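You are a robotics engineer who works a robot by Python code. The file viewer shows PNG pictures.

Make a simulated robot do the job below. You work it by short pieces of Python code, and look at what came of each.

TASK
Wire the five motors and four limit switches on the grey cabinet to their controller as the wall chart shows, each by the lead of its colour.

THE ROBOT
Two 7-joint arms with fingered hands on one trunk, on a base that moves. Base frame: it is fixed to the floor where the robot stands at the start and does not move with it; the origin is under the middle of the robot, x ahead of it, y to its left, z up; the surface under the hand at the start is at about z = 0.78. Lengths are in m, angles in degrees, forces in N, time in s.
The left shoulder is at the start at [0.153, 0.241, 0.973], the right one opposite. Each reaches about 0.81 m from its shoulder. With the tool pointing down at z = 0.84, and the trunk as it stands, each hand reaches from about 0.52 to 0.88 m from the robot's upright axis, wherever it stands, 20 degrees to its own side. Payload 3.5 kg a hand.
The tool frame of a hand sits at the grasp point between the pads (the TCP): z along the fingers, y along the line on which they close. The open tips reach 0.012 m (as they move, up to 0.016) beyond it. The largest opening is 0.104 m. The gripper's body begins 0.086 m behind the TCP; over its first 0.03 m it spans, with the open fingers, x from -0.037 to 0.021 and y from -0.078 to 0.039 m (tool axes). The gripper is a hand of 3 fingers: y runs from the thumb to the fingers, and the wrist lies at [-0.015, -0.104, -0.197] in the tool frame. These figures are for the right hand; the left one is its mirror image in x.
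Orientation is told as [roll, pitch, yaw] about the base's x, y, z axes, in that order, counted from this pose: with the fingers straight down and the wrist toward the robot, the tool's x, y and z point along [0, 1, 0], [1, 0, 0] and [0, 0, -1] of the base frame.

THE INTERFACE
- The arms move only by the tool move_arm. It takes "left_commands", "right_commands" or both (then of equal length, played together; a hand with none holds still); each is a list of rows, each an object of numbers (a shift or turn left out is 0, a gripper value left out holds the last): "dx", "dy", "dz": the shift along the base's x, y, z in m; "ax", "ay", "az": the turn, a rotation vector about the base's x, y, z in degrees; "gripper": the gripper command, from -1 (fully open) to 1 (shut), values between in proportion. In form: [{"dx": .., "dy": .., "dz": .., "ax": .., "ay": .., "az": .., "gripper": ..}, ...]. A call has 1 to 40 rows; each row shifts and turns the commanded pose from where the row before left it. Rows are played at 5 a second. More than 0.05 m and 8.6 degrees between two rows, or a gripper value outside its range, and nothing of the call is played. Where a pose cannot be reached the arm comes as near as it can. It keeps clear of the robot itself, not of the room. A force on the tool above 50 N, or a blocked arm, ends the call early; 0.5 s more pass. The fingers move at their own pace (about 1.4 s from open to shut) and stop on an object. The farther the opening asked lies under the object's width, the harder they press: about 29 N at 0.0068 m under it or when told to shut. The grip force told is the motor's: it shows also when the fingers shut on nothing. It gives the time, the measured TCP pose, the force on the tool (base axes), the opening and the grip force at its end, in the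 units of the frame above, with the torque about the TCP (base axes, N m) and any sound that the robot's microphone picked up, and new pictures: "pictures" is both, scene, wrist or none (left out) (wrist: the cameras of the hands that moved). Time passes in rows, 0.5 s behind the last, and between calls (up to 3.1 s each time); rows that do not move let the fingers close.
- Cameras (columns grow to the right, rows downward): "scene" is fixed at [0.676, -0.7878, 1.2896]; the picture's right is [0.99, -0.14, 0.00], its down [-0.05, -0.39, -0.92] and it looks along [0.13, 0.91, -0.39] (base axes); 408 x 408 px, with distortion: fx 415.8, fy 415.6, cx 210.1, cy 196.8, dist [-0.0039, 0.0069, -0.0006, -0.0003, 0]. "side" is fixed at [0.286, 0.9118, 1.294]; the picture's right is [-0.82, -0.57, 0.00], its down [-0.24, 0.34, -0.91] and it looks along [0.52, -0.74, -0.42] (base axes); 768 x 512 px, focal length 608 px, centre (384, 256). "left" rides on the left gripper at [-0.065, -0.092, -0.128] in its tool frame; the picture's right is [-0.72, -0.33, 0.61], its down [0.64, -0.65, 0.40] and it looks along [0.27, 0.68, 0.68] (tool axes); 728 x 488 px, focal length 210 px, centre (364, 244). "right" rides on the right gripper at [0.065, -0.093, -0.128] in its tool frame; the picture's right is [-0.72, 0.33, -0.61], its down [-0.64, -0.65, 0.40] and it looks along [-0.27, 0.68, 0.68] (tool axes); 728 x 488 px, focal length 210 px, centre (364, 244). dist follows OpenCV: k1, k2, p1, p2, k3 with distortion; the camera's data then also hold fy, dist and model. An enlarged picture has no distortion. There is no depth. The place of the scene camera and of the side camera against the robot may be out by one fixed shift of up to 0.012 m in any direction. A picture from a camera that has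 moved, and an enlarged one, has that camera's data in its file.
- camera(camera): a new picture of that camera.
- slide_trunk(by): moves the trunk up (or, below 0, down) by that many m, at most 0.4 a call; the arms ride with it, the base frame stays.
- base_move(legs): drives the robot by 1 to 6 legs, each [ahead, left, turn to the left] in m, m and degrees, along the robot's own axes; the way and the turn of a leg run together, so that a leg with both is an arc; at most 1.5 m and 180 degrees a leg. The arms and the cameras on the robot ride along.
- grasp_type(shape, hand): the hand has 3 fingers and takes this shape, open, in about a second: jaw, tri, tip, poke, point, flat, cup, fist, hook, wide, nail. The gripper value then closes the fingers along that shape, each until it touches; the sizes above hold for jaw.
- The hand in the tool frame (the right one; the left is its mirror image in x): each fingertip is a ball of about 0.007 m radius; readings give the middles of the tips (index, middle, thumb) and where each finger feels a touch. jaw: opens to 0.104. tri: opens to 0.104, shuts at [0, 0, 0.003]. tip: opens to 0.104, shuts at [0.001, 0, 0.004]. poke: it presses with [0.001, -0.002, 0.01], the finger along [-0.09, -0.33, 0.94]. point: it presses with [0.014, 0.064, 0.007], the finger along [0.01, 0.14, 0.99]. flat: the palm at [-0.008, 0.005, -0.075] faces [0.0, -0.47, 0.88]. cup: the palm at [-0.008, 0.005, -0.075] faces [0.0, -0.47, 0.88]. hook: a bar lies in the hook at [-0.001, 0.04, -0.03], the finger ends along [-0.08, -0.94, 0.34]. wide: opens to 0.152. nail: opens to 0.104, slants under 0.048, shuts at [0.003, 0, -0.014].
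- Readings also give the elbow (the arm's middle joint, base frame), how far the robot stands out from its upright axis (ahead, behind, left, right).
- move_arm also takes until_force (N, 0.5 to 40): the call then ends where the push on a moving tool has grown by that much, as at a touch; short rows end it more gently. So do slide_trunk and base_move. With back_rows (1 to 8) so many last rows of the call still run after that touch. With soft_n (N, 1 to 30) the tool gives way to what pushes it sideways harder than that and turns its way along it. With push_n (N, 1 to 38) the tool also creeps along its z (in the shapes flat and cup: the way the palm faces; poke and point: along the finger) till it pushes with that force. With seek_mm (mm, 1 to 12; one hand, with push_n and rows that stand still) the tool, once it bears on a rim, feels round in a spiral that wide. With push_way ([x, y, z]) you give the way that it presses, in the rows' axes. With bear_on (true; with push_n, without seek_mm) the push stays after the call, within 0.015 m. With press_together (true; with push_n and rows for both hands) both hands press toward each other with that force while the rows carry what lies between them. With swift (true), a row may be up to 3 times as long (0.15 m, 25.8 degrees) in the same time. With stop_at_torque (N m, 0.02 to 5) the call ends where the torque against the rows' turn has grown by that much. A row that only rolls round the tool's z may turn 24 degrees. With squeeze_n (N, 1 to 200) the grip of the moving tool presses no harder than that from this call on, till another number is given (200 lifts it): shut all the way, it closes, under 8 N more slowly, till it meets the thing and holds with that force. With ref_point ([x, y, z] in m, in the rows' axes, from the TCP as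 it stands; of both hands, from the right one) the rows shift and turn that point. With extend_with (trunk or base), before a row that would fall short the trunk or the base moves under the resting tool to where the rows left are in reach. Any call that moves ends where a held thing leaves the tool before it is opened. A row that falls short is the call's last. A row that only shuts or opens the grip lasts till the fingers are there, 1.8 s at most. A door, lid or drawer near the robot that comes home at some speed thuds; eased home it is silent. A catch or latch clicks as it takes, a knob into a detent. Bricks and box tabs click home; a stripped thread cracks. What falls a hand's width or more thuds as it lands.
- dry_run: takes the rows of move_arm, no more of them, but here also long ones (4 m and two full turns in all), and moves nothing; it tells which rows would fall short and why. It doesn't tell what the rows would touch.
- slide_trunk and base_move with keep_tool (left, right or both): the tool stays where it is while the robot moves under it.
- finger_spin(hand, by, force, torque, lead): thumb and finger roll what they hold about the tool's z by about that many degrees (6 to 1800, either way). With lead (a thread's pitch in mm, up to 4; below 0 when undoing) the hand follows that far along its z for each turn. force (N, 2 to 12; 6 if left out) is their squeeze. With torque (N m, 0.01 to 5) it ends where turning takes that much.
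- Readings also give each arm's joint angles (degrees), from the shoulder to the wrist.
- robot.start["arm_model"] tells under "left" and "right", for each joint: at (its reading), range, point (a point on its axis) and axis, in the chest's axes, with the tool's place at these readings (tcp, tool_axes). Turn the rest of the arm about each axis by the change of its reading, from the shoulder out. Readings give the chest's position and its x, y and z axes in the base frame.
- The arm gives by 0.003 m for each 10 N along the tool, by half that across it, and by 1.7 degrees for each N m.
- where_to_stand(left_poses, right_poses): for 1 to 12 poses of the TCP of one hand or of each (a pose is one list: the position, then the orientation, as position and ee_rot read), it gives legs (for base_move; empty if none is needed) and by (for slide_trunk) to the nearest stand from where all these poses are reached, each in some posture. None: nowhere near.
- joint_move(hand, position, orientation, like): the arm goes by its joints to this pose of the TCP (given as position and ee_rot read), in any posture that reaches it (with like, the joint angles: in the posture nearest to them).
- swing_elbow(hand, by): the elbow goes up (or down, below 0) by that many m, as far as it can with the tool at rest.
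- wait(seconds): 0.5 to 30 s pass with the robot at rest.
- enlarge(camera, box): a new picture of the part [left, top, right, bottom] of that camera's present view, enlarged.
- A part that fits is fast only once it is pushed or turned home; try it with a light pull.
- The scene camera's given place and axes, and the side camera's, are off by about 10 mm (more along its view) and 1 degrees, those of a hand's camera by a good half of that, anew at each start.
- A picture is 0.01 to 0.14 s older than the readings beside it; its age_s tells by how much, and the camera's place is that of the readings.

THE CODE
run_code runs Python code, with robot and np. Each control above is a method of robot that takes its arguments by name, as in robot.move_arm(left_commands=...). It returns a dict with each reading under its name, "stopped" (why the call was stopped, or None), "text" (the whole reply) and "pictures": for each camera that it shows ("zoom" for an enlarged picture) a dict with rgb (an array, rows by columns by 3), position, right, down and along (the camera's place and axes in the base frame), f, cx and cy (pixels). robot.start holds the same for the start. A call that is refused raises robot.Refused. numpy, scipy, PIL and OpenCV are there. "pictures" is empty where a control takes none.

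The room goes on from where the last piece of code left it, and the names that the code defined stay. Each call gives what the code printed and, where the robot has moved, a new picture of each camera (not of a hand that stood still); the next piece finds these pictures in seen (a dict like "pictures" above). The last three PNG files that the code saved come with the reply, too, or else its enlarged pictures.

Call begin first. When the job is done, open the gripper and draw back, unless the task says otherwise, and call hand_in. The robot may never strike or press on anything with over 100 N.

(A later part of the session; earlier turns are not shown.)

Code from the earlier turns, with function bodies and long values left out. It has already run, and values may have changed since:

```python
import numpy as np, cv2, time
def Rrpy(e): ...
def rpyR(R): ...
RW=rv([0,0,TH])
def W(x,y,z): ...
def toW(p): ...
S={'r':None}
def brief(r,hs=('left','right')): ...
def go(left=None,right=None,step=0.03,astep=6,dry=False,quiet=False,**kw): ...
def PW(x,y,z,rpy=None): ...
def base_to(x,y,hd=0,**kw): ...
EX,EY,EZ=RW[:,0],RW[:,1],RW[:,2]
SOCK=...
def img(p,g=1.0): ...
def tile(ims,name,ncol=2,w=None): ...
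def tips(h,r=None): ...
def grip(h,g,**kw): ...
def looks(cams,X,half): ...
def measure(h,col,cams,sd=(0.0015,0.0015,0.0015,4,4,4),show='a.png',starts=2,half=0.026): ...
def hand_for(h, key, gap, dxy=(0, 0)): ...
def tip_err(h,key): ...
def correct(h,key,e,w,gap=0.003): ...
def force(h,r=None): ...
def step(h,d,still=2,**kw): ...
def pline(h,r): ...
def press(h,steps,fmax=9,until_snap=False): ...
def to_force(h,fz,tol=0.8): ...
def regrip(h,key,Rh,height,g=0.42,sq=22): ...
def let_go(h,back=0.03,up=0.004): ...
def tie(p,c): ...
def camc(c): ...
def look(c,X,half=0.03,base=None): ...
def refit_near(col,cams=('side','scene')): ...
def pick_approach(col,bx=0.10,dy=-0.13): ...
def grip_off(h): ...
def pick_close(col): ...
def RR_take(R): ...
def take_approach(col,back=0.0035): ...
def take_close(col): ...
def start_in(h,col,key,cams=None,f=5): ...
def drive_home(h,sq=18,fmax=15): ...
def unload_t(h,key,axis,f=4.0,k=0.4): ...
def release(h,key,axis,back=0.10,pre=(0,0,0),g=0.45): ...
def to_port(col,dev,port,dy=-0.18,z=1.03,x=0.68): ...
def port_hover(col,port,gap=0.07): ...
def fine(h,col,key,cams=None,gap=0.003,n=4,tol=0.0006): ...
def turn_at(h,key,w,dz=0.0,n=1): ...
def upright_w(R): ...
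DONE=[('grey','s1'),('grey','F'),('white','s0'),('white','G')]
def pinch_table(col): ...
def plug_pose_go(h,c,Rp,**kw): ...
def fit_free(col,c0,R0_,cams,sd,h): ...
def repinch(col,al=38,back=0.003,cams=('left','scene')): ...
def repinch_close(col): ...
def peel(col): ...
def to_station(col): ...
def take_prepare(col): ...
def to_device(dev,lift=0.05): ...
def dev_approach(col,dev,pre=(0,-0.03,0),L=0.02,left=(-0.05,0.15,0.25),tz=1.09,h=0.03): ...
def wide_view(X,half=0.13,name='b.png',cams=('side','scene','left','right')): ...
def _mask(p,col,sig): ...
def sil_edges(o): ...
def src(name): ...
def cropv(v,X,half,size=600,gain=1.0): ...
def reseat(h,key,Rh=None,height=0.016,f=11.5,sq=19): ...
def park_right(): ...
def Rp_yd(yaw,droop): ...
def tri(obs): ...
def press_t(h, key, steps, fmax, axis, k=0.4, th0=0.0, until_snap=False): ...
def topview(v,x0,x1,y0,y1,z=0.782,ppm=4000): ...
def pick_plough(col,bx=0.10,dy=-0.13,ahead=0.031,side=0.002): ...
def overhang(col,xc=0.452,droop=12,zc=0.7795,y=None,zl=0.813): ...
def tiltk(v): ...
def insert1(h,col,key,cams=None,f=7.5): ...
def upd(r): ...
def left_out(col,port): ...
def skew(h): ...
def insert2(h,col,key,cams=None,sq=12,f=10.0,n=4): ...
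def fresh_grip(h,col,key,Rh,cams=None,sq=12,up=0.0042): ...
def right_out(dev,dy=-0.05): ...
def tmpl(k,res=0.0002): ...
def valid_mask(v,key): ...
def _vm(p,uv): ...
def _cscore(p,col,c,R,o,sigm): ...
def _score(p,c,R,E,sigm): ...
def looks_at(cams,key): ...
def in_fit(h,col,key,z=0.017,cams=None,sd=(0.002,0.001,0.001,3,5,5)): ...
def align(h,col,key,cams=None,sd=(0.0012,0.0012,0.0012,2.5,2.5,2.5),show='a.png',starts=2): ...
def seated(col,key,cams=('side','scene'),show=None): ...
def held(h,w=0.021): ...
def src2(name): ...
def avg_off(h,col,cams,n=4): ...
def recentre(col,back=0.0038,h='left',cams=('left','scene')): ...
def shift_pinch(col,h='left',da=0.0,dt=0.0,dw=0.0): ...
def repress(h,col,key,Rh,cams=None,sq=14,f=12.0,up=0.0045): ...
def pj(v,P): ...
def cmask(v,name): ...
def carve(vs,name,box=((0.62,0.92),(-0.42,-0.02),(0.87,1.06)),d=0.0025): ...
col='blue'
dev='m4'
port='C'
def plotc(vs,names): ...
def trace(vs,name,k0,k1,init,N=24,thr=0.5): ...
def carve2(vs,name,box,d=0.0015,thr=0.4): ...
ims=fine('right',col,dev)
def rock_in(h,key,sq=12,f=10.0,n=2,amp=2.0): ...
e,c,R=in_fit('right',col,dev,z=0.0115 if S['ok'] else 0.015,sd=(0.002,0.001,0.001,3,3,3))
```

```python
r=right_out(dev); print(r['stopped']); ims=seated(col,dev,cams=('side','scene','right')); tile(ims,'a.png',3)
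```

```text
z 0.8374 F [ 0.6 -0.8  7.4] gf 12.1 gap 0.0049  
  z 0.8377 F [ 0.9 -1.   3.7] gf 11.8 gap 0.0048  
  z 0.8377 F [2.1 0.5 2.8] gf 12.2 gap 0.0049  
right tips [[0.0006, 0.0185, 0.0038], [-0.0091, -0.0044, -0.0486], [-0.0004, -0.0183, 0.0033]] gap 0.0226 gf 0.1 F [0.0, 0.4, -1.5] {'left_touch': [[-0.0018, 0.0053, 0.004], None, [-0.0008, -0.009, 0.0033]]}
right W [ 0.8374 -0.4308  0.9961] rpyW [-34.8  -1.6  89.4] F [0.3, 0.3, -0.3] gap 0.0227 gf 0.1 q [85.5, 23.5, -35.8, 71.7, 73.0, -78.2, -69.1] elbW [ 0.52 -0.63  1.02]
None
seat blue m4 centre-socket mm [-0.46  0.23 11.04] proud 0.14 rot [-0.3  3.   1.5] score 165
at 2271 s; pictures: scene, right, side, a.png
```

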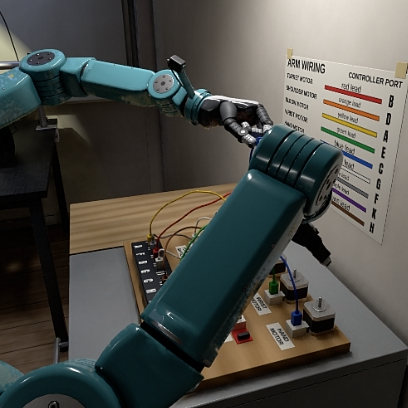

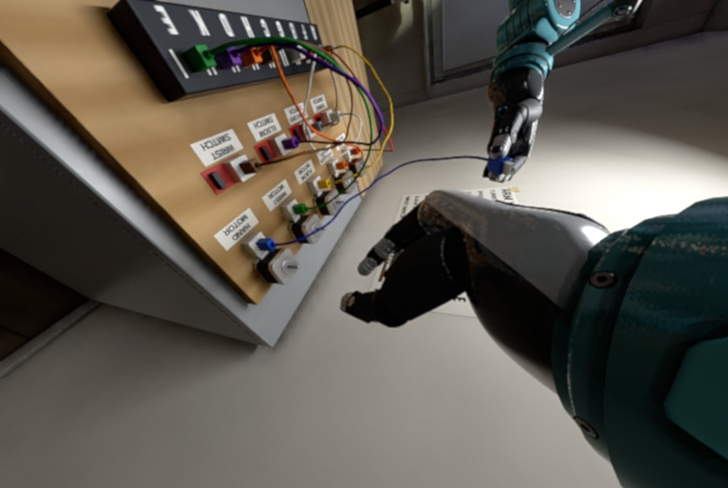

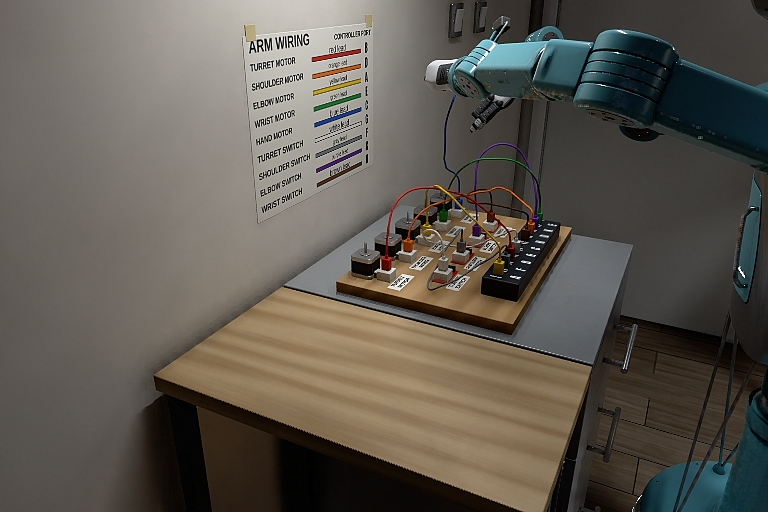

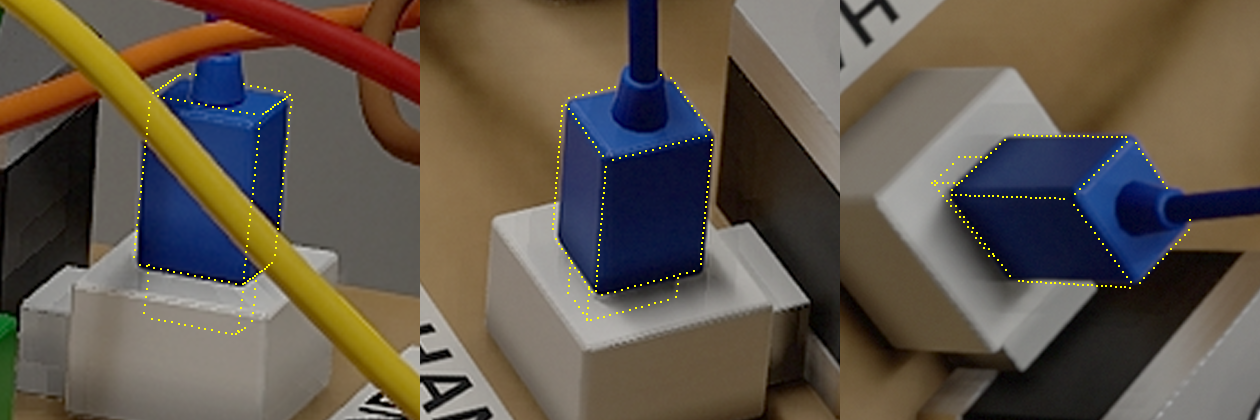

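```python
DONE.append((col,dev)); park_right()
r=go(left=PW(0.81,-0.225,1.07,[-45,0,0]),step=0.010,astep=4,until_force=2.5)
if not r['stopped']: r=go(left=PW(0.775,-0.20,1.04,[-20,0,0]),step=0.010,astep=4,until_force=2.5)
if not r['stopped']:
    base_to(0.11,-0.37,keep_tool='left')
    r=go(left=PW(0.74,-0.19,1.015,[5,0,0]),step=0.010,astep=4,until_force=2.5)
    r=upd(robot.swing_elbow(hand='left',by=float(max(0.0,1.26-S['r']['left_elbow'][2])))); brief(r,['left'])
print(held('left')); ims=measure('left',col,['left','scene','side'],sd=(0.0015,0.0015,0.0015,4,7,4)); print(grip_off('left'))
```

```text
right W [ 0.4626 -0.6206  1.1498] rpyW [-34.9  -0.2  90. ] F [-0.1, -0.5, 0.4] gap 0.0227 gf 0.0 q [64.6, 76.7, 21.5, 120.6, 130.0, -103.8, -42.9] elbW [ 0.3  -0.82  1.06]
left W [ 0.8067 -0.2251  1.0723] rpyW [-45.1  -0.3   0. ] F [-0.4, -0.2, -0.5] gap 0.0101 gf 8.8 q [141.7, 28.5, -128.3, 81.9, 133.4, -23.6, 49.3] elbW [0.48 0.08 1.23]
  OFF left [-0.0033 -0.0001  0.0023] 0.3
left W [ 0.7768 -0.1992  1.0382] rpyW [-20.1   0.    0.1] F [0.1, 0.7, -0.2] gap 0.0101 gf 9.1 q [148.5, 23.6, -131.1, 87.9, 110.7, -38.8, 63.6] elbW [0.46 0.06 1.27]
base [ 0.1098 -0.3694 -0.4   ] None
left W [ 0.74   -0.1897  1.0134] rpyW [ 4.9 -0.2  0.1] F [0.1, -0.8, -0.4] gap 0.012 gf 8.3 q [147.3, 29.5, -127.3, 93.4, 91.5, -59.1, 59.8] elbW [ 0.43 -0.    1.25]
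left W [ 0.7402 -0.1898  1.0135] rpyW [ 4.7 -0.2  0. ] F [0.1, -0.1, 0.4] gap 0.012 gf 9.5 q [149.0, 28.7, -129.3, 93.4, 93.1, -57.8, 59.5] elbW [ 0.43 -0.    1.26]
True
fit [160.7, 160.7] d [  1.1   0.7   0.   -1.1 -11.7   0.6] alt [  1.1   0.7   0.   -1.1 -11.7   0.6] inhand mm [-2.5  0.5  6.7] alpha -45.1 ay -2.5 shifts {'scene': [-0.0, 0.3, 0.7], 'side': [-0.1, -0.3, 0.9]}
[-3.1 -2.   1.2]
at 2291 s; pictures: scene, right, left, side, a.png
```

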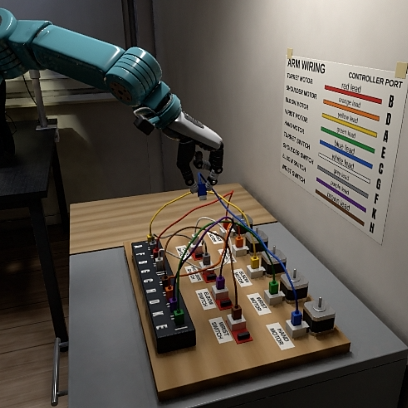

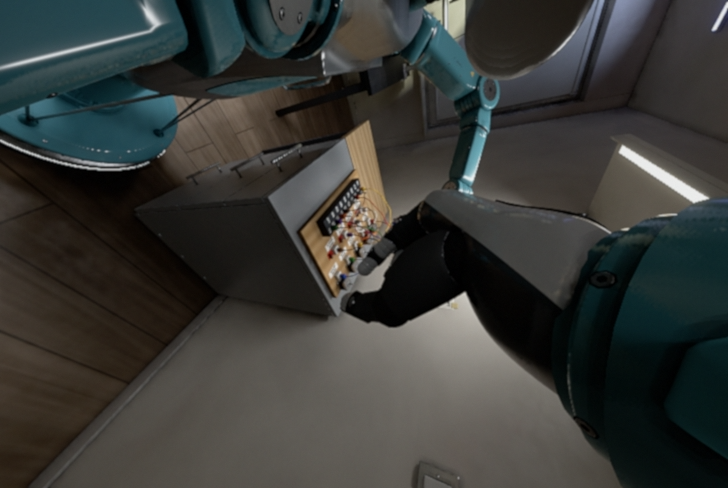

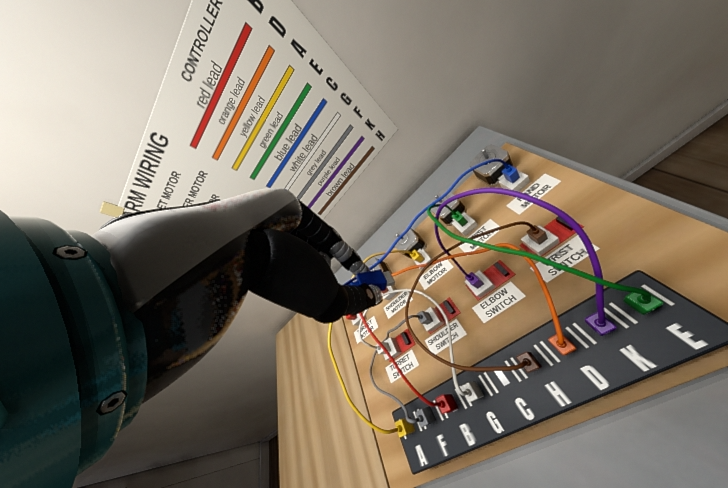

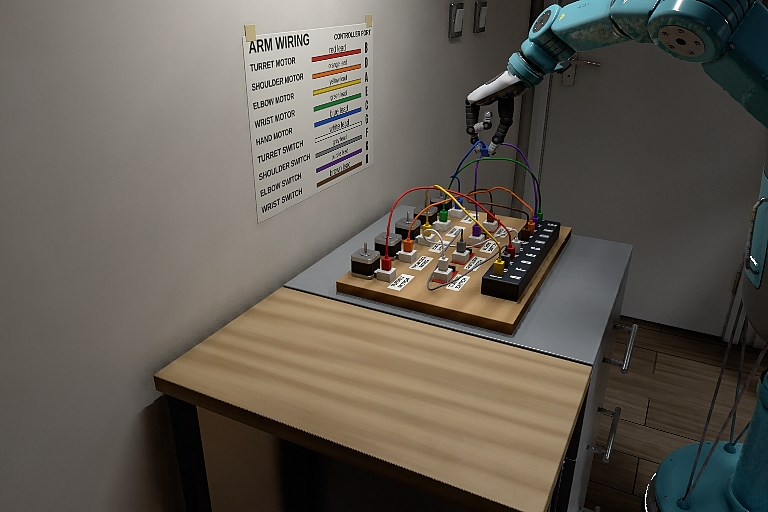

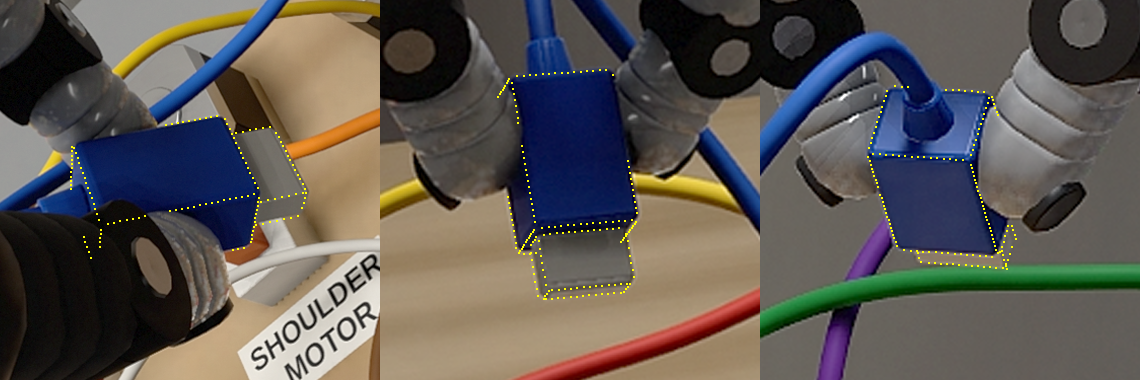

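```python
pf,Rf=hand_for('left',port,0.03); print(np.round(toW(pf),4),np.round(rpyR(RW.T@Rf),1))
r=go(left=(W(0.69,-0.185,0.985),RW@Rrpy([25,0,0])),step=0.007,astep=3,until_force=2.2)
if not r['stopped']: r=go(left=(W(0.645,-0.187,0.955),Rf),step=0.006,astep=3,until_force=2.2)
print(r['stopped'],held('left'))
ims=measure('left',col,['left','side'],sd=(0.0015,0.0015,0.0015,4,7,4),show=None)
vs=looks(['side','scene','left'],W(0.75,-0.27,0.92),0.16); tile([img(v,1.0) for v in vs],'b.png',2); tile(ims,'a.png',2)
```

```text
[ 0.6582 -0.1945  0.8922] [45.1 -2.5 -2.1]
left W [ 0.6899 -0.1846  0.9865] rpyW [25.4  0.  -0.1] F [-0.7, -0.5, 0.3] gap 0.0119 gf 9.1 q [146.2, 24.1, -125.0, 105.6, 79.6, -76.8, 68.4] elbW [ 0.44 -0.03  1.25]
left W [ 0.6477 -0.1864  0.954 ] rpyW [44.8 -2.4 -2. ] F [-0.1, -0.2, 0.1] gap 0.012 gf 9.0 q [142.6, 13.2, -127.0, 115.1, 72.3, -91.8, 78.4] elbW [ 0.46 -0.09  1.25]
None True
fit [120.7, 120.6] d [-0.6 -1.1  0.9  0.9  1.6  0.1] alt [-0.6 -1.1  0.8  0.9  1.6  0.1] inhand mm [-2.7 -0.6  5.6] alpha -43.5 ay -2.4 shifts {'side': [-0.8, -0.2, 0.1]}
at 2296 s; pictures: scene, left, side, b.png, a.png
```

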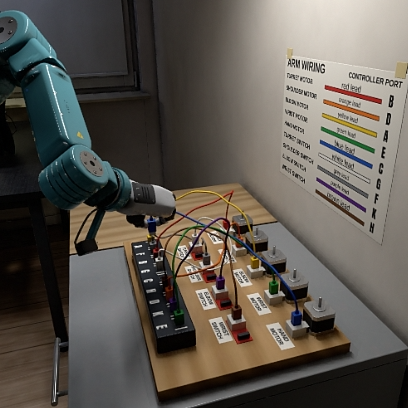

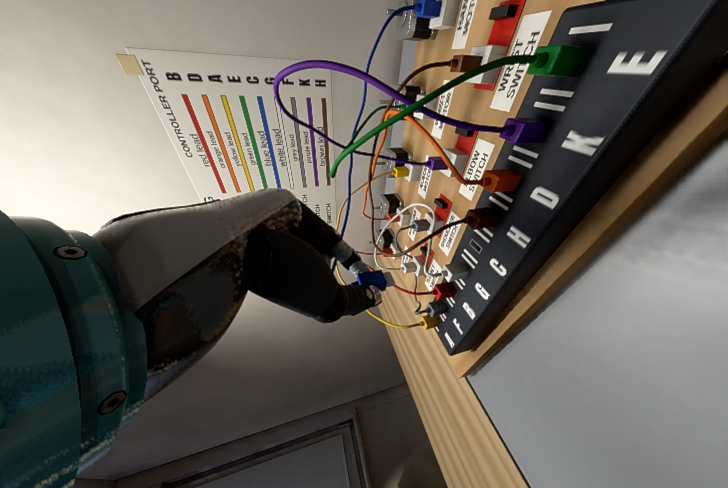

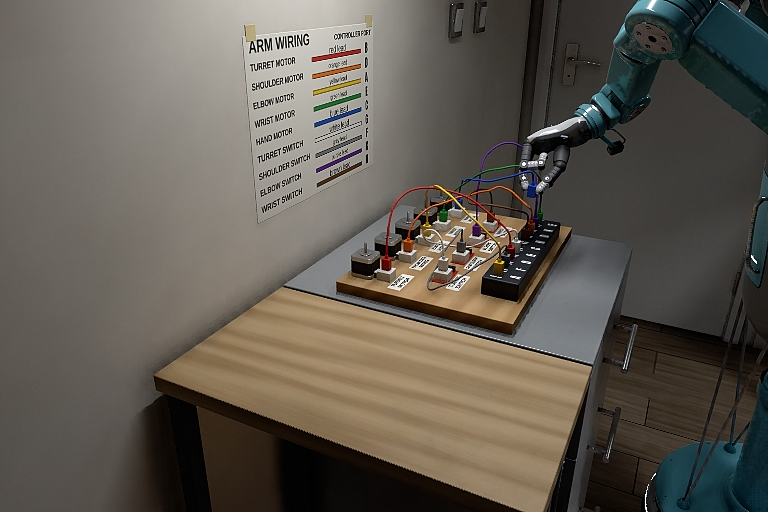

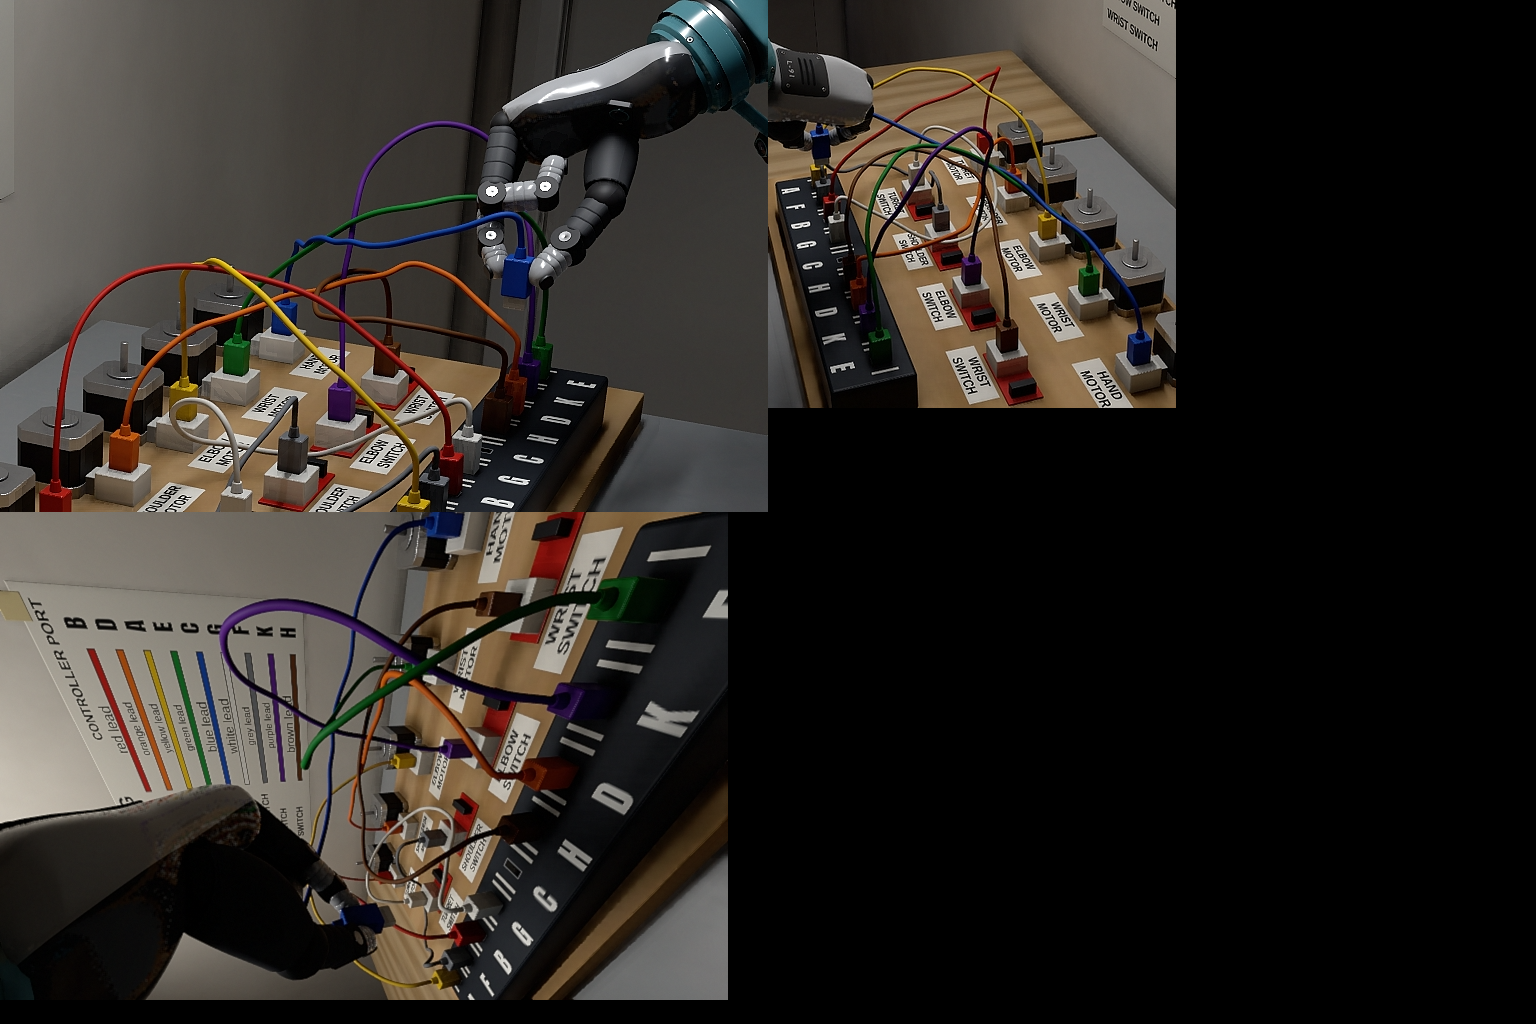

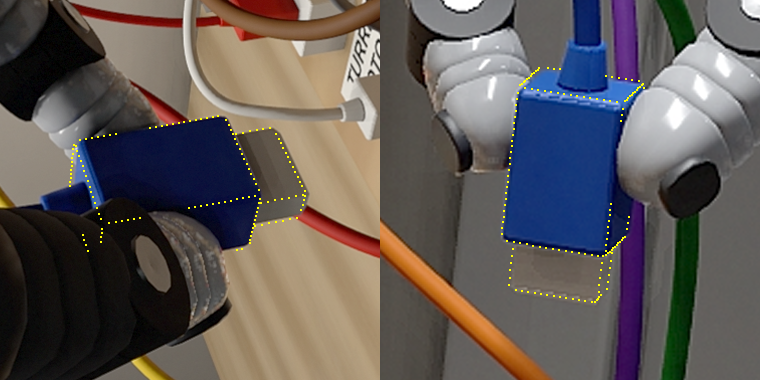

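```python
pf,Rf=hand_for('left',port,0.020)
r=go(left=(W(0.633,-0.19,0.925),Rf),step=0.005,astep=2,until_force=2.2)
if not r['stopped']: r=go(left=(W(0.633,-0.192,0.892),Rf),step=0.005,until_force=2.2)
if not r['stopped']: r=go(left=(pf,Rf),step=0.004,until_force=2.5)
print(r['stopped'],held('left'))
ims=measure('left',col,['left','side'],sd=(0.0015,0.0015,0.0015,4,7,4),show=None)
vs=looks(['side','scene','left'],W(0.68,-0.23,0.89),0.09); tile([img(v,1.0) for v in vs],'b.png',2); tile(ims,'a.png',2)
```

```text
left W [ 0.6302 -0.1911  0.924 ] rpyW [43.7 -2.6 -1.5] F [0.4, -0.1, -0.7] gap 0.012 gf 9.2 q [136.9, 13.6, -125.6, 117.8, 68.8, -95.2, 84.1] elbW [ 0.48 -0.08  1.23]
left W [ 0.6336 -0.1913  0.8934] rpyW [43.9 -2.6 -1. ] F [0.2, 0.5, -1.0] gap 0.012 gf 8.6 q [132.5, 11.9, -127.6, 116.5, 65.9, -95.0, 87.3] elbW [ 0.49 -0.09  1.21]
left W [ 0.6591 -0.1945  0.881 ] rpyW [43.4 -2.  -0.9] F [-0.2, -0.3, 0.2] gap 0.012 gf 9.4 q [127.0, 12.9, -125.8, 109.7, 61.8, -94.7, 82.2] elbW [ 0.5  -0.09  1.19]
None True
fit [120.3, 120.2] d [ 0.7  1.  -1.3 -0.4 -0.9  0. ] alt [ 0.7  1.  -1.3 -0.3 -0.9  0. ] inhand mm [-2.3  0.3  7. ] alpha -44.5 ay -2.4 shifts {'side': [-0.6, -0.1, -0.2]}
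at 2302 s; pictures: scene, left, side, b.png, a.png
```

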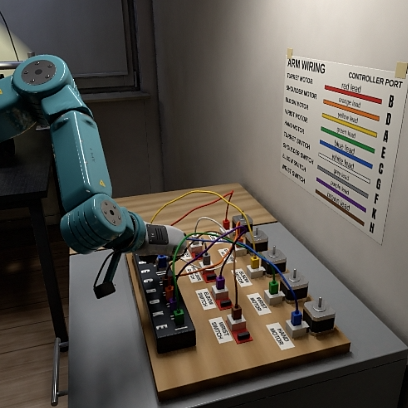

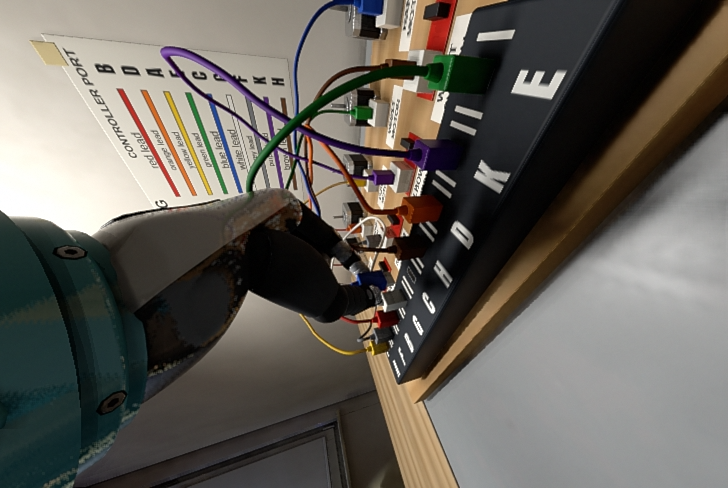

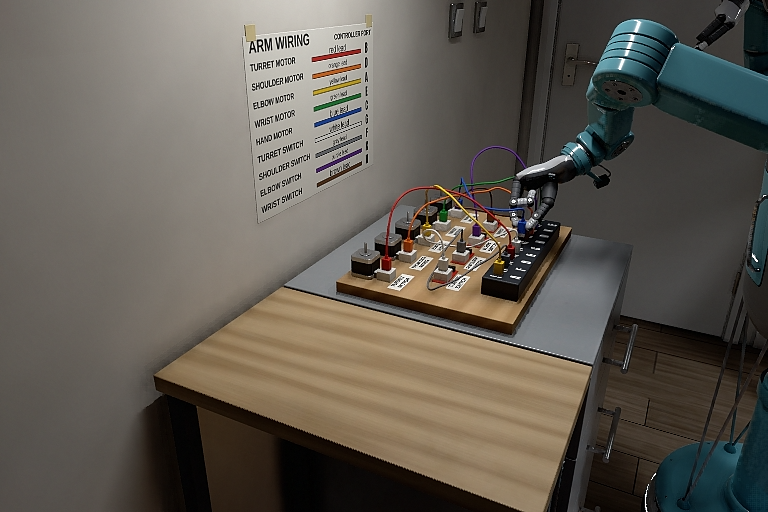

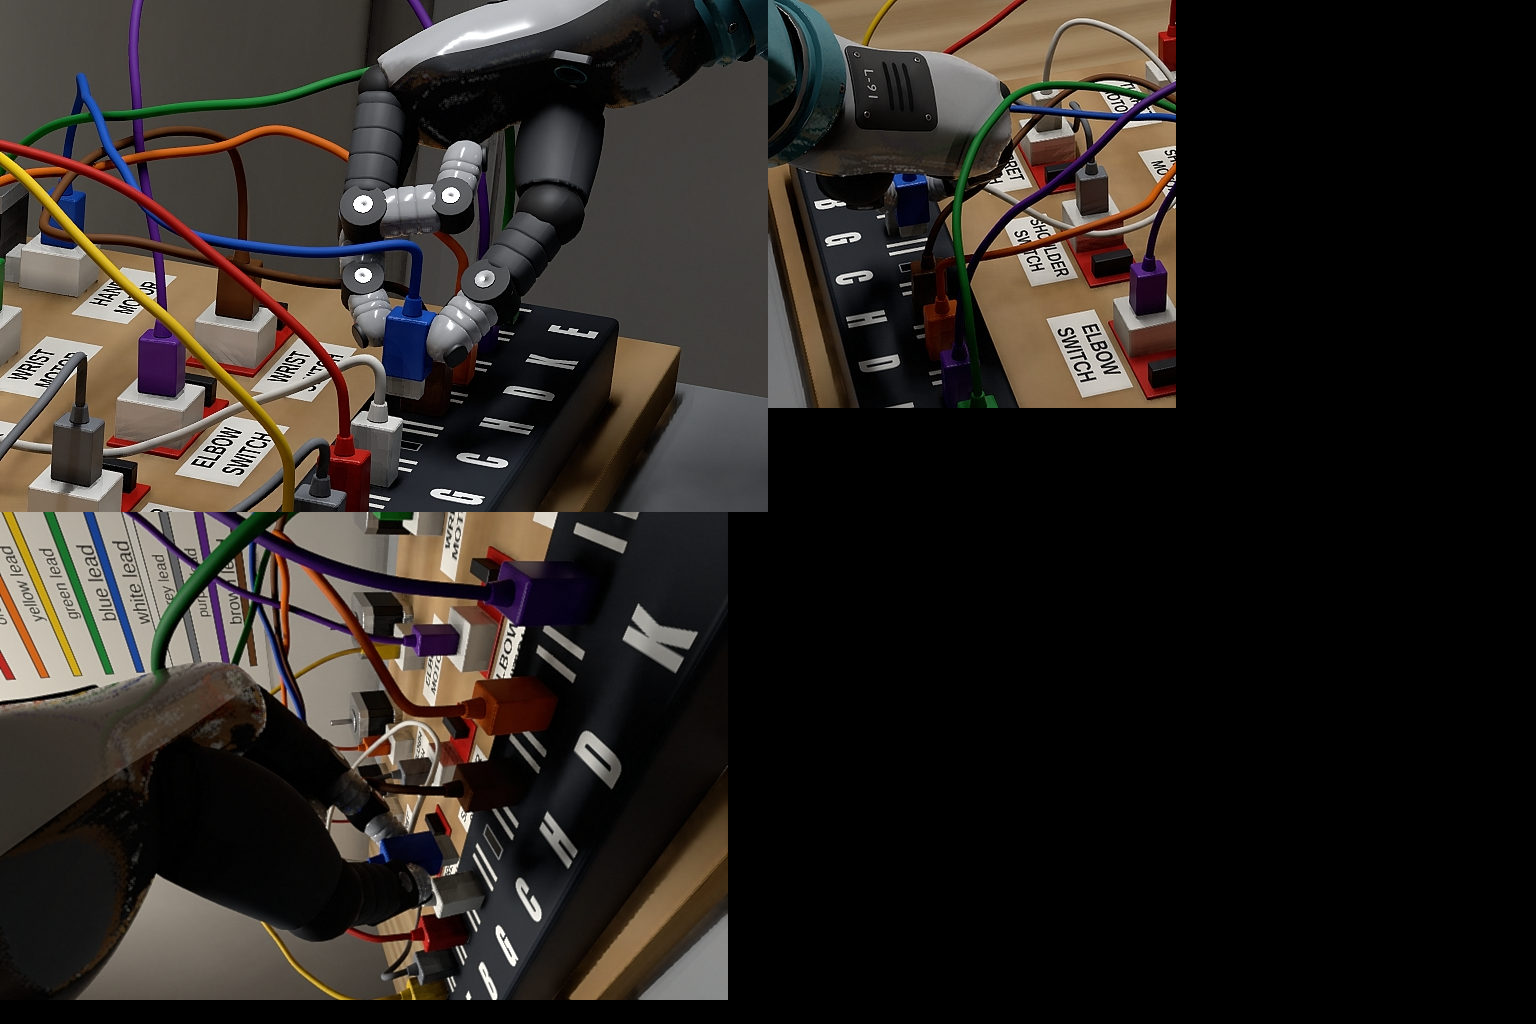

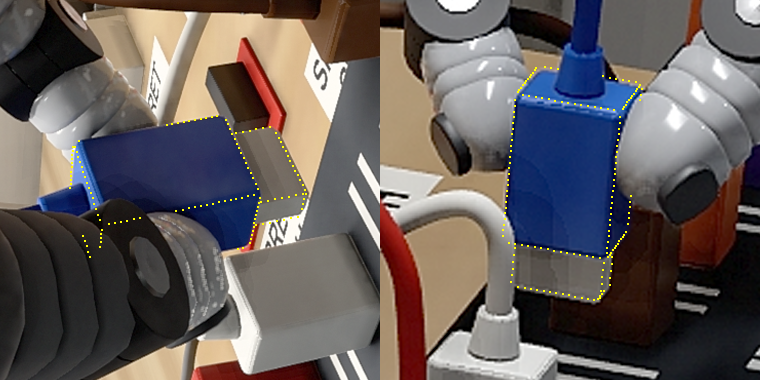

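```python
r=go(left=hand_for('left',port,0.010),step=0.003,until_force=2.5)
if not r['stopped']:
    e,w=align('left',col,port,cams=['left','side','scene'],show='a.png')
```

```text
left W [ 0.6579 -0.1941  0.8724] rpyW [44.3 -2.4 -1.5] F [-0.4, 0.5, 1.0] gap 0.012 gf 9.0 q [125.9, 12.0, -126.7, 109.8, 60.5, -95.2, 83.2] elbW [ 0.51 -0.09  1.18]
align [144.0, 143.8] {'left': (0.93, [-0.2, -0.0, -0.3])} tip err mm [-0.94  0.11 10.32] rot fix [-0.   0.5  1.7] inhand [-2.6 -0.4  6.4]
at 2303 s; pictures: scene, left, side, a.png
```

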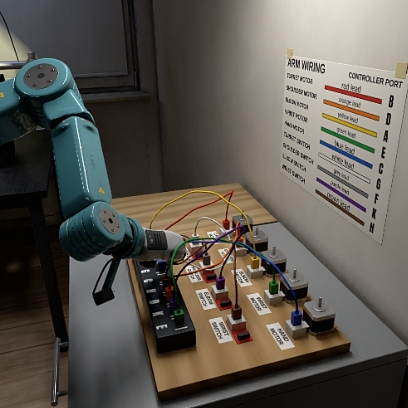

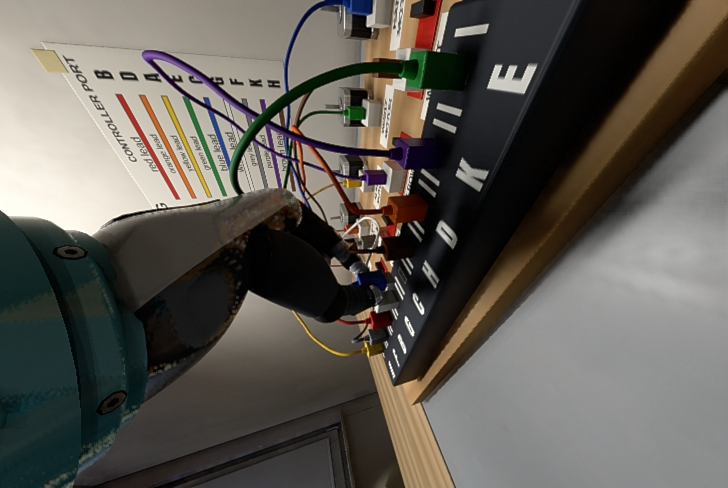

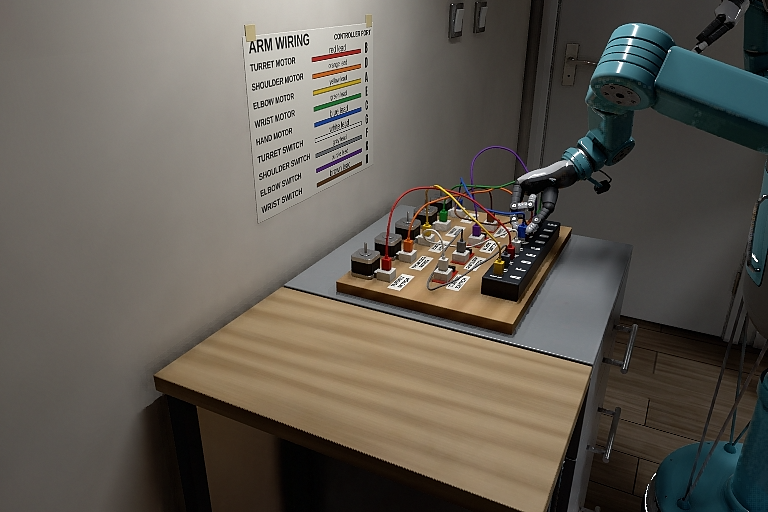

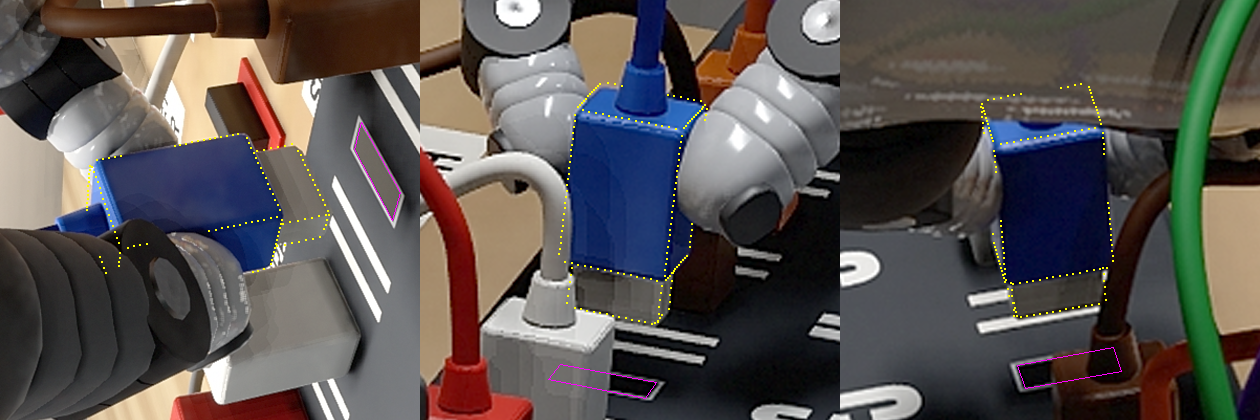

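```python
CC=['left','side','scene']
correct('left',port,np.r_[e[:2]*0.7,e[2]],w*0.5,0.0045)
ims=fine('left',col,port,cams=CC,gap=0.004,n=4); e=tip_err('left',port); print(np.round(e*1e3,2))
S['lax'],S['lk']=tiltk(-EY*0.22-EX*0.1)
if np.hypot(*e[:2])<0.0007:
    e=insert1('left',col,port,cams=CC,f=6.8); print(e,S['heard']); ims+=S['ims']
tile(ims,'a.png',3)
```

```text
align [130.1, 130.1] {'left': (0.91, [0.4, -0.5, -0.4])} tip err mm [-1.22 -0.37  4.35] rot fix [0.1 0.3 1.3] inhand [-3.   0.7  6.8]
align [127.1, 126.3] {'left': (0.92, [-0.0, -0.1, -0.2])} tip err mm [ 0.37 -0.23  3.83] rot fix [ 0.6 -0.1  0. ] inhand [-2.8 -0.2  6.1]
[ 0.37 -0.23  3.83]
  z 0.8626 F [-0.2  0.7  0.5] gf 9.1 gap 0.012  
  z 0.8629 F [-0.2  0.1  1.7] gf 9.1 gap 0.012  
  z 0.8612 F [-0.8  0.5  3.3] gf 8.9 gap 0.0117  
  z 0.8607 F [-0.7  0.1  4.4] gf 9.0 gap 0.0117  
  z 0.8596 F [-0.2  0.3  6.2] gf 9.2 gap 0.0121  
  z 0.8576 F [0.4 0.5 7.5] gf 9.4 gap 0.0121  
tip now mm [ 0.4  0.2 -2.5] centre [ 0.5 -0.3 16.4] axis [-0.005  0.027 -1.   ] twist -3.1 [118, 118] {'left': (0.92, [-0.3, 0.1, -0.2])}
[ 0.4094  0.2448 -2.5392] []
at 2310 s; pictures: scene, left, side, a.png
```

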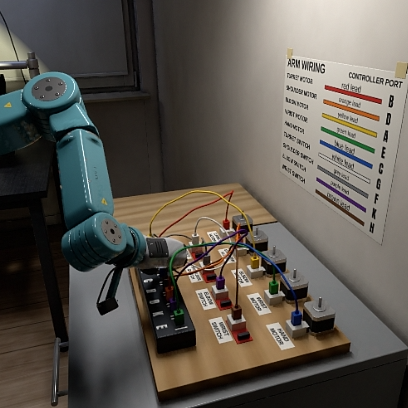

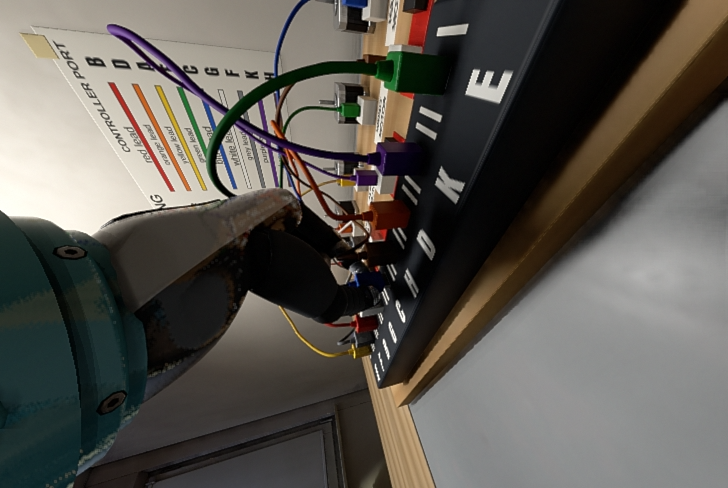

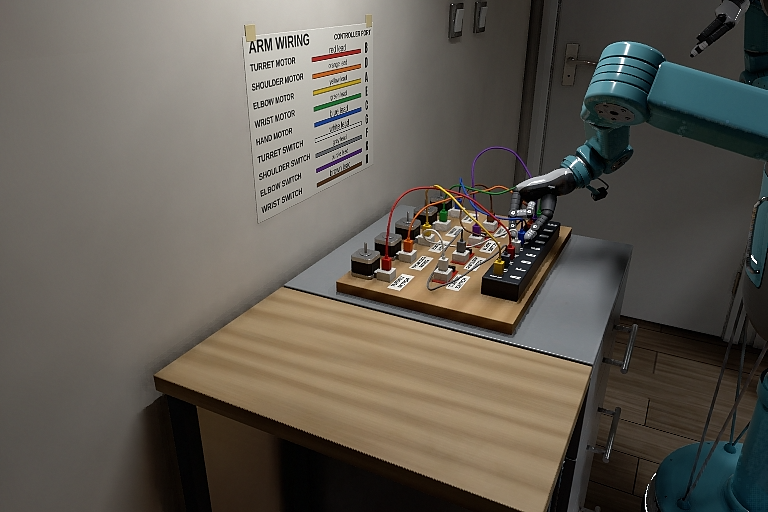

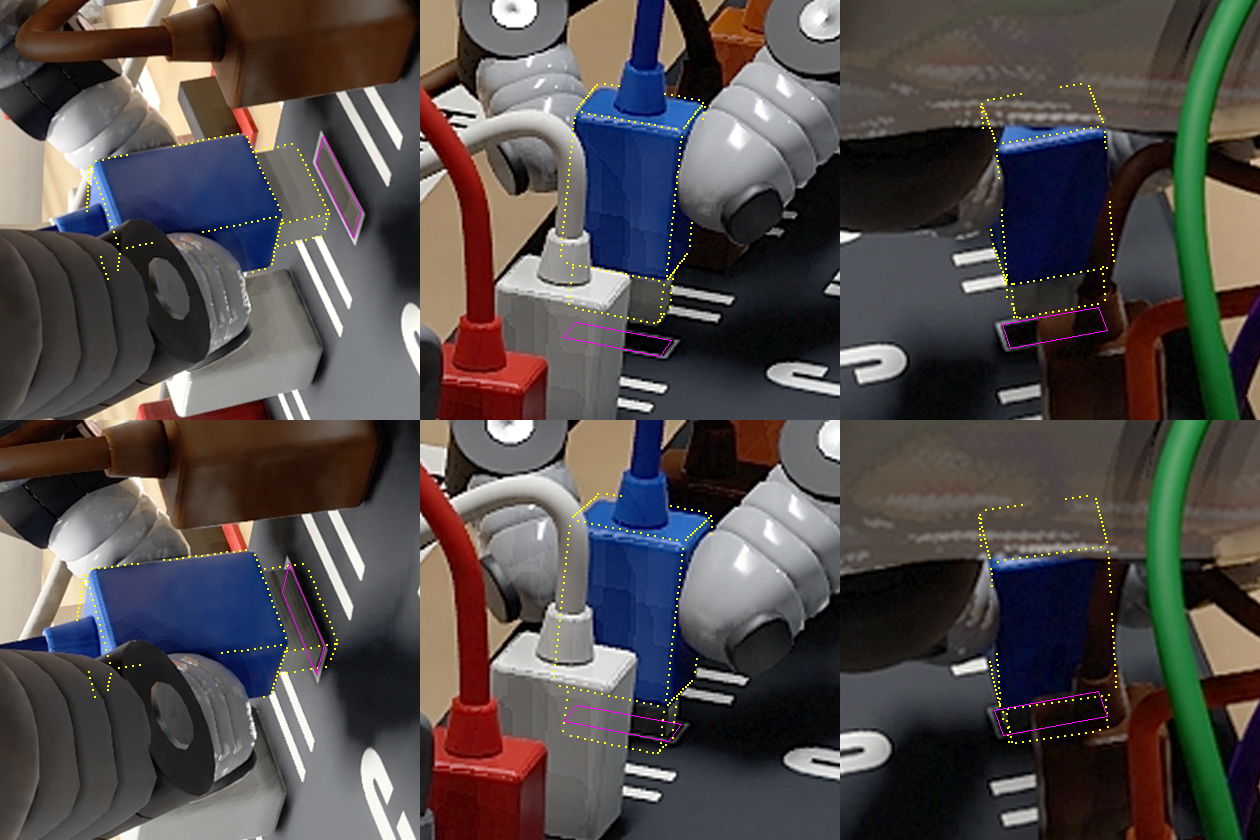

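```python
e=insert2('left',col,port,cams=CC,sq=11,f=9.4,n=3); print(e,S['ok']); tile(S['ims'][-6:],'a.png',3); brief(S['r'],['left'])
```

```text
left tips [[-0.0007, 0.0115, 0.0034], [0.0084, -0.0023, -0.0593], [0.0014, -0.0122, 0.0024]] gap 0.012 gf 11.3 F [0.9, -0.7, 7.1] {'left_touch': [[-0.0002, 0.0056, 0.0026], None, [0.0005, -0.0078, 0.0033]]}
  z 0.8574 F [ 0.6 -0.5  8.2] gf 10.9 gap 0.012  
  z 0.856 F [ 1.1 -0.4  9.7] gf 10.9 gap 0.012  
tip now mm [ 0.1  0.7 -3. ] centre [ 0.3  0.7 15.9] axis [-0.01  -0.003 -1.   ] twist -1.8 [116, 115] {'left': (0.92, [0.2, -0.2, -0.2])}
  z 0.8554 F [0.5 0.  8.9] gf 10.7 gap 0.012  
  z 0.8564 F [0.6 0.1 9.4] gf 11.2 gap 0.012  
  z 0.8558 F [0.1 0.2 8.5] gf 11.1 gap 0.012  
  z 0.8555 F [ 0.7 -0.2  8.9] gf 10.9 gap 0.012  
  z 0.8544 F [ 0.2 -0.   9.3] gf 10.9 gap 0.012  
  z 0.8544 F [ 0.9 -0.6  9.8] gf 10.8 gap 0.012  
tip now mm [ 0.   0.9 -3.9] centre [ 0.4  0.4 15. ] axis [-0.022  0.026 -0.999] twist -2.7 [117, 115] {'left': (0.91, [0.3, -0.3, -0.0])}
  z 0.8543 F [0.1 0.1 8.8] gf 11.0 gap 0.012  
  z 0.8542 F [ 0.2 -0.   9.1] gf 10.8 gap 0.012  
  z 0.8542 F [0.7 0.1 7.6] gf 11.2 gap 0.012  
  z 0.8542 F [-0.3 -0.1  8.3] gf 10.8 gap 0.012  
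  z 0.8544 F [ 0.7 -0.8  7.4] gf 11.2 gap 0.012  
  z 0.8541 F [-0.1 -0.7  9.8] gf 11.2 gap 0.012  
tip now mm [ 0.   1.1 -4.9] centre [ 0.7  0.4 14. ] axis [-0.037  0.038 -0.999] twist -2.0 [119, 119] {'left': (0.82, [-0.7, 0.1, -1.1])}
upright [-2.2 -2.2  0. ]
  z 0.8529 F [-0.2 -0.7  9. ] gf 10.7 gap 0.012  
  z 0.8526 F [ 0.6 -0.5  9.2] gf 10.9 gap 0.012  
heard False
tips [[11.9, -1.9, 14.0], [-12.0, 0.4, 15.1]]
[ 0.043   1.1036 -4.9108] False
left W [ 0.6592 -0.1953  0.8526] rpyW [41.8 -5.9  0.5] F [-0.5, -1.3, 9.2] gap 0.012 gf 10.9 q [122.6, 13.3, -125.4, 110.7, 56.2, -97.9, 88.3] elbW [ 0.51 -0.08  1.15]
at 2322 s; pictures: scene, left, side, a.png
```

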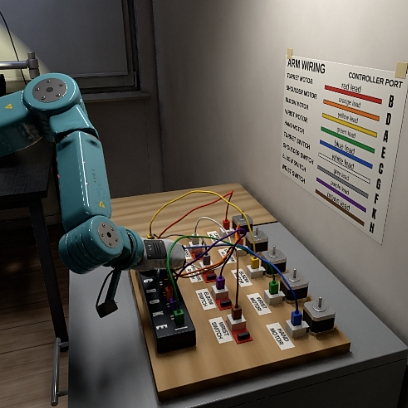

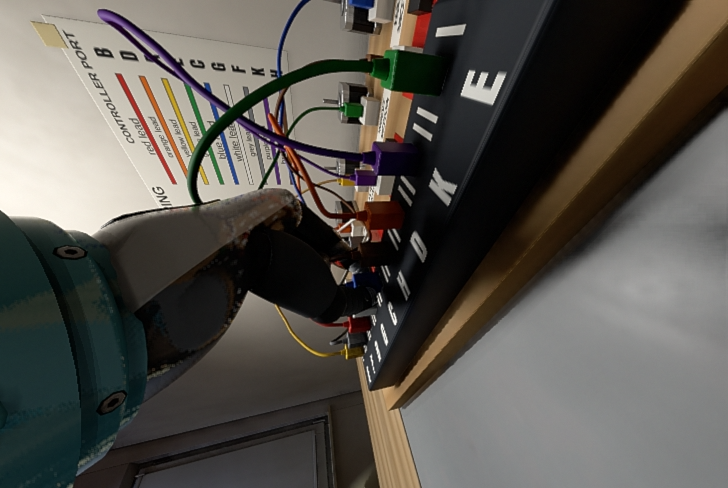

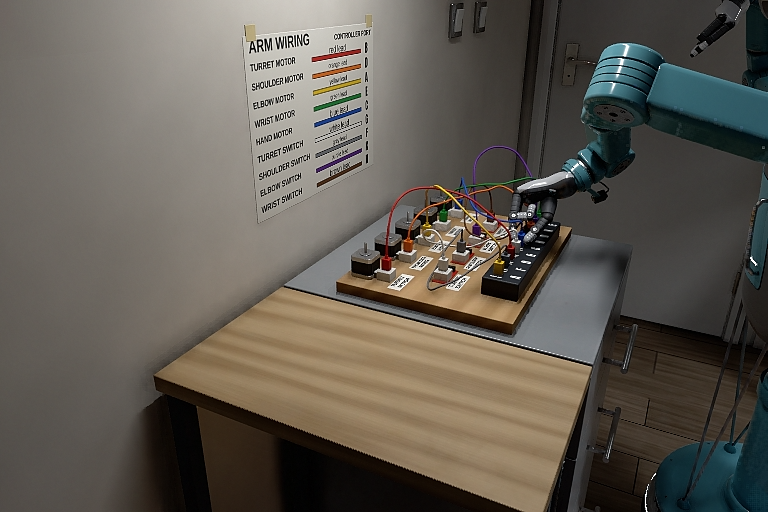

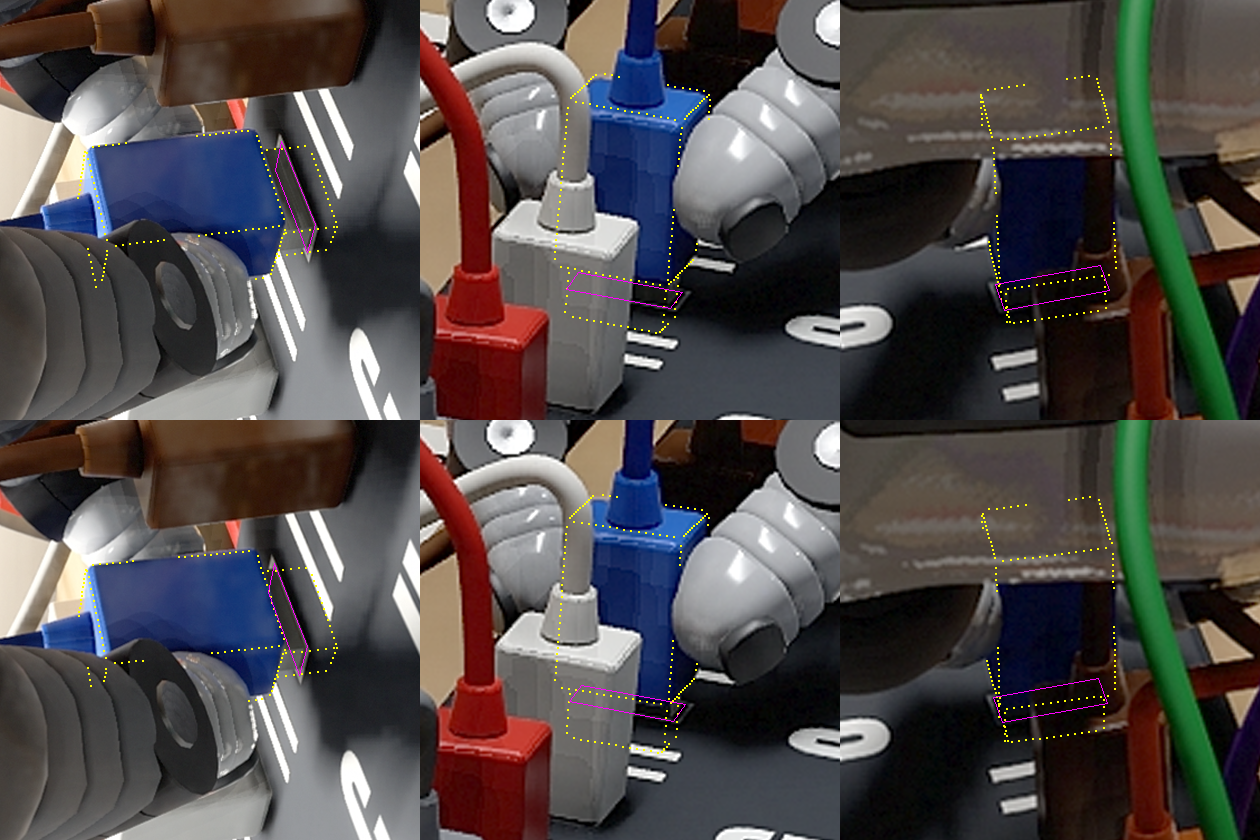

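```python
e=insert2('left',col,port,cams=CC,sq=12,f=10.0,n=2); print(e,S['ok']); tile(S['ims'][-6:],'a.png',3); brief(S['r'],['left'])
```

```text
left tips [[-0.0007, 0.0115, 0.0034], [0.0084, -0.0023, -0.0593], [0.0035, -0.0121, 0.0024]] gap 0.0119 gf 11.8 F [0.0, -0.6, 9.1] {'left_touch': [[-0.0007, 0.0079, 0.0029], None, [0.0022, -0.0071, 0.0037]]}
   << heard snap >>
  z 0.8523 F [-0.2 -0.8  8.9] gf 11.9 gap 0.0109 snap 
heard True
  z 0.8519 F [-0.2 -1.3 10.3] gf 12.0 gap 0.0108  
  z 0.85 F [ 0.1 -0.3 11.8] gf 12.2 gap 0.0109  
tip now mm [-0.1 -0.1 -7.4] centre [ 0.1  0.3 11.5] axis [-0.013 -0.022 -1.   ] twist -4.3 [116, 116] {'left': (0.66, [-0.8, 0.2, -1.0])}
tips [[13.0, -0.6, 10.7], [-11.4, 1.9, 12.5]]
[-0.1184 -0.1391 -7.4428] True
left W [ 0.6596 -0.1943  0.85  ] rpyW [41.7 -6.6  0.5] F [-0.1, -1.3, 12.4] gap 0.0109 gf 12.2 q [122.2, 13.2, -125.7, 111.1, 55.2, -98.3, 89.6] elbW [ 0.51 -0.09  1.15]
at 2325 s; pictures: scene, side, a.png
```

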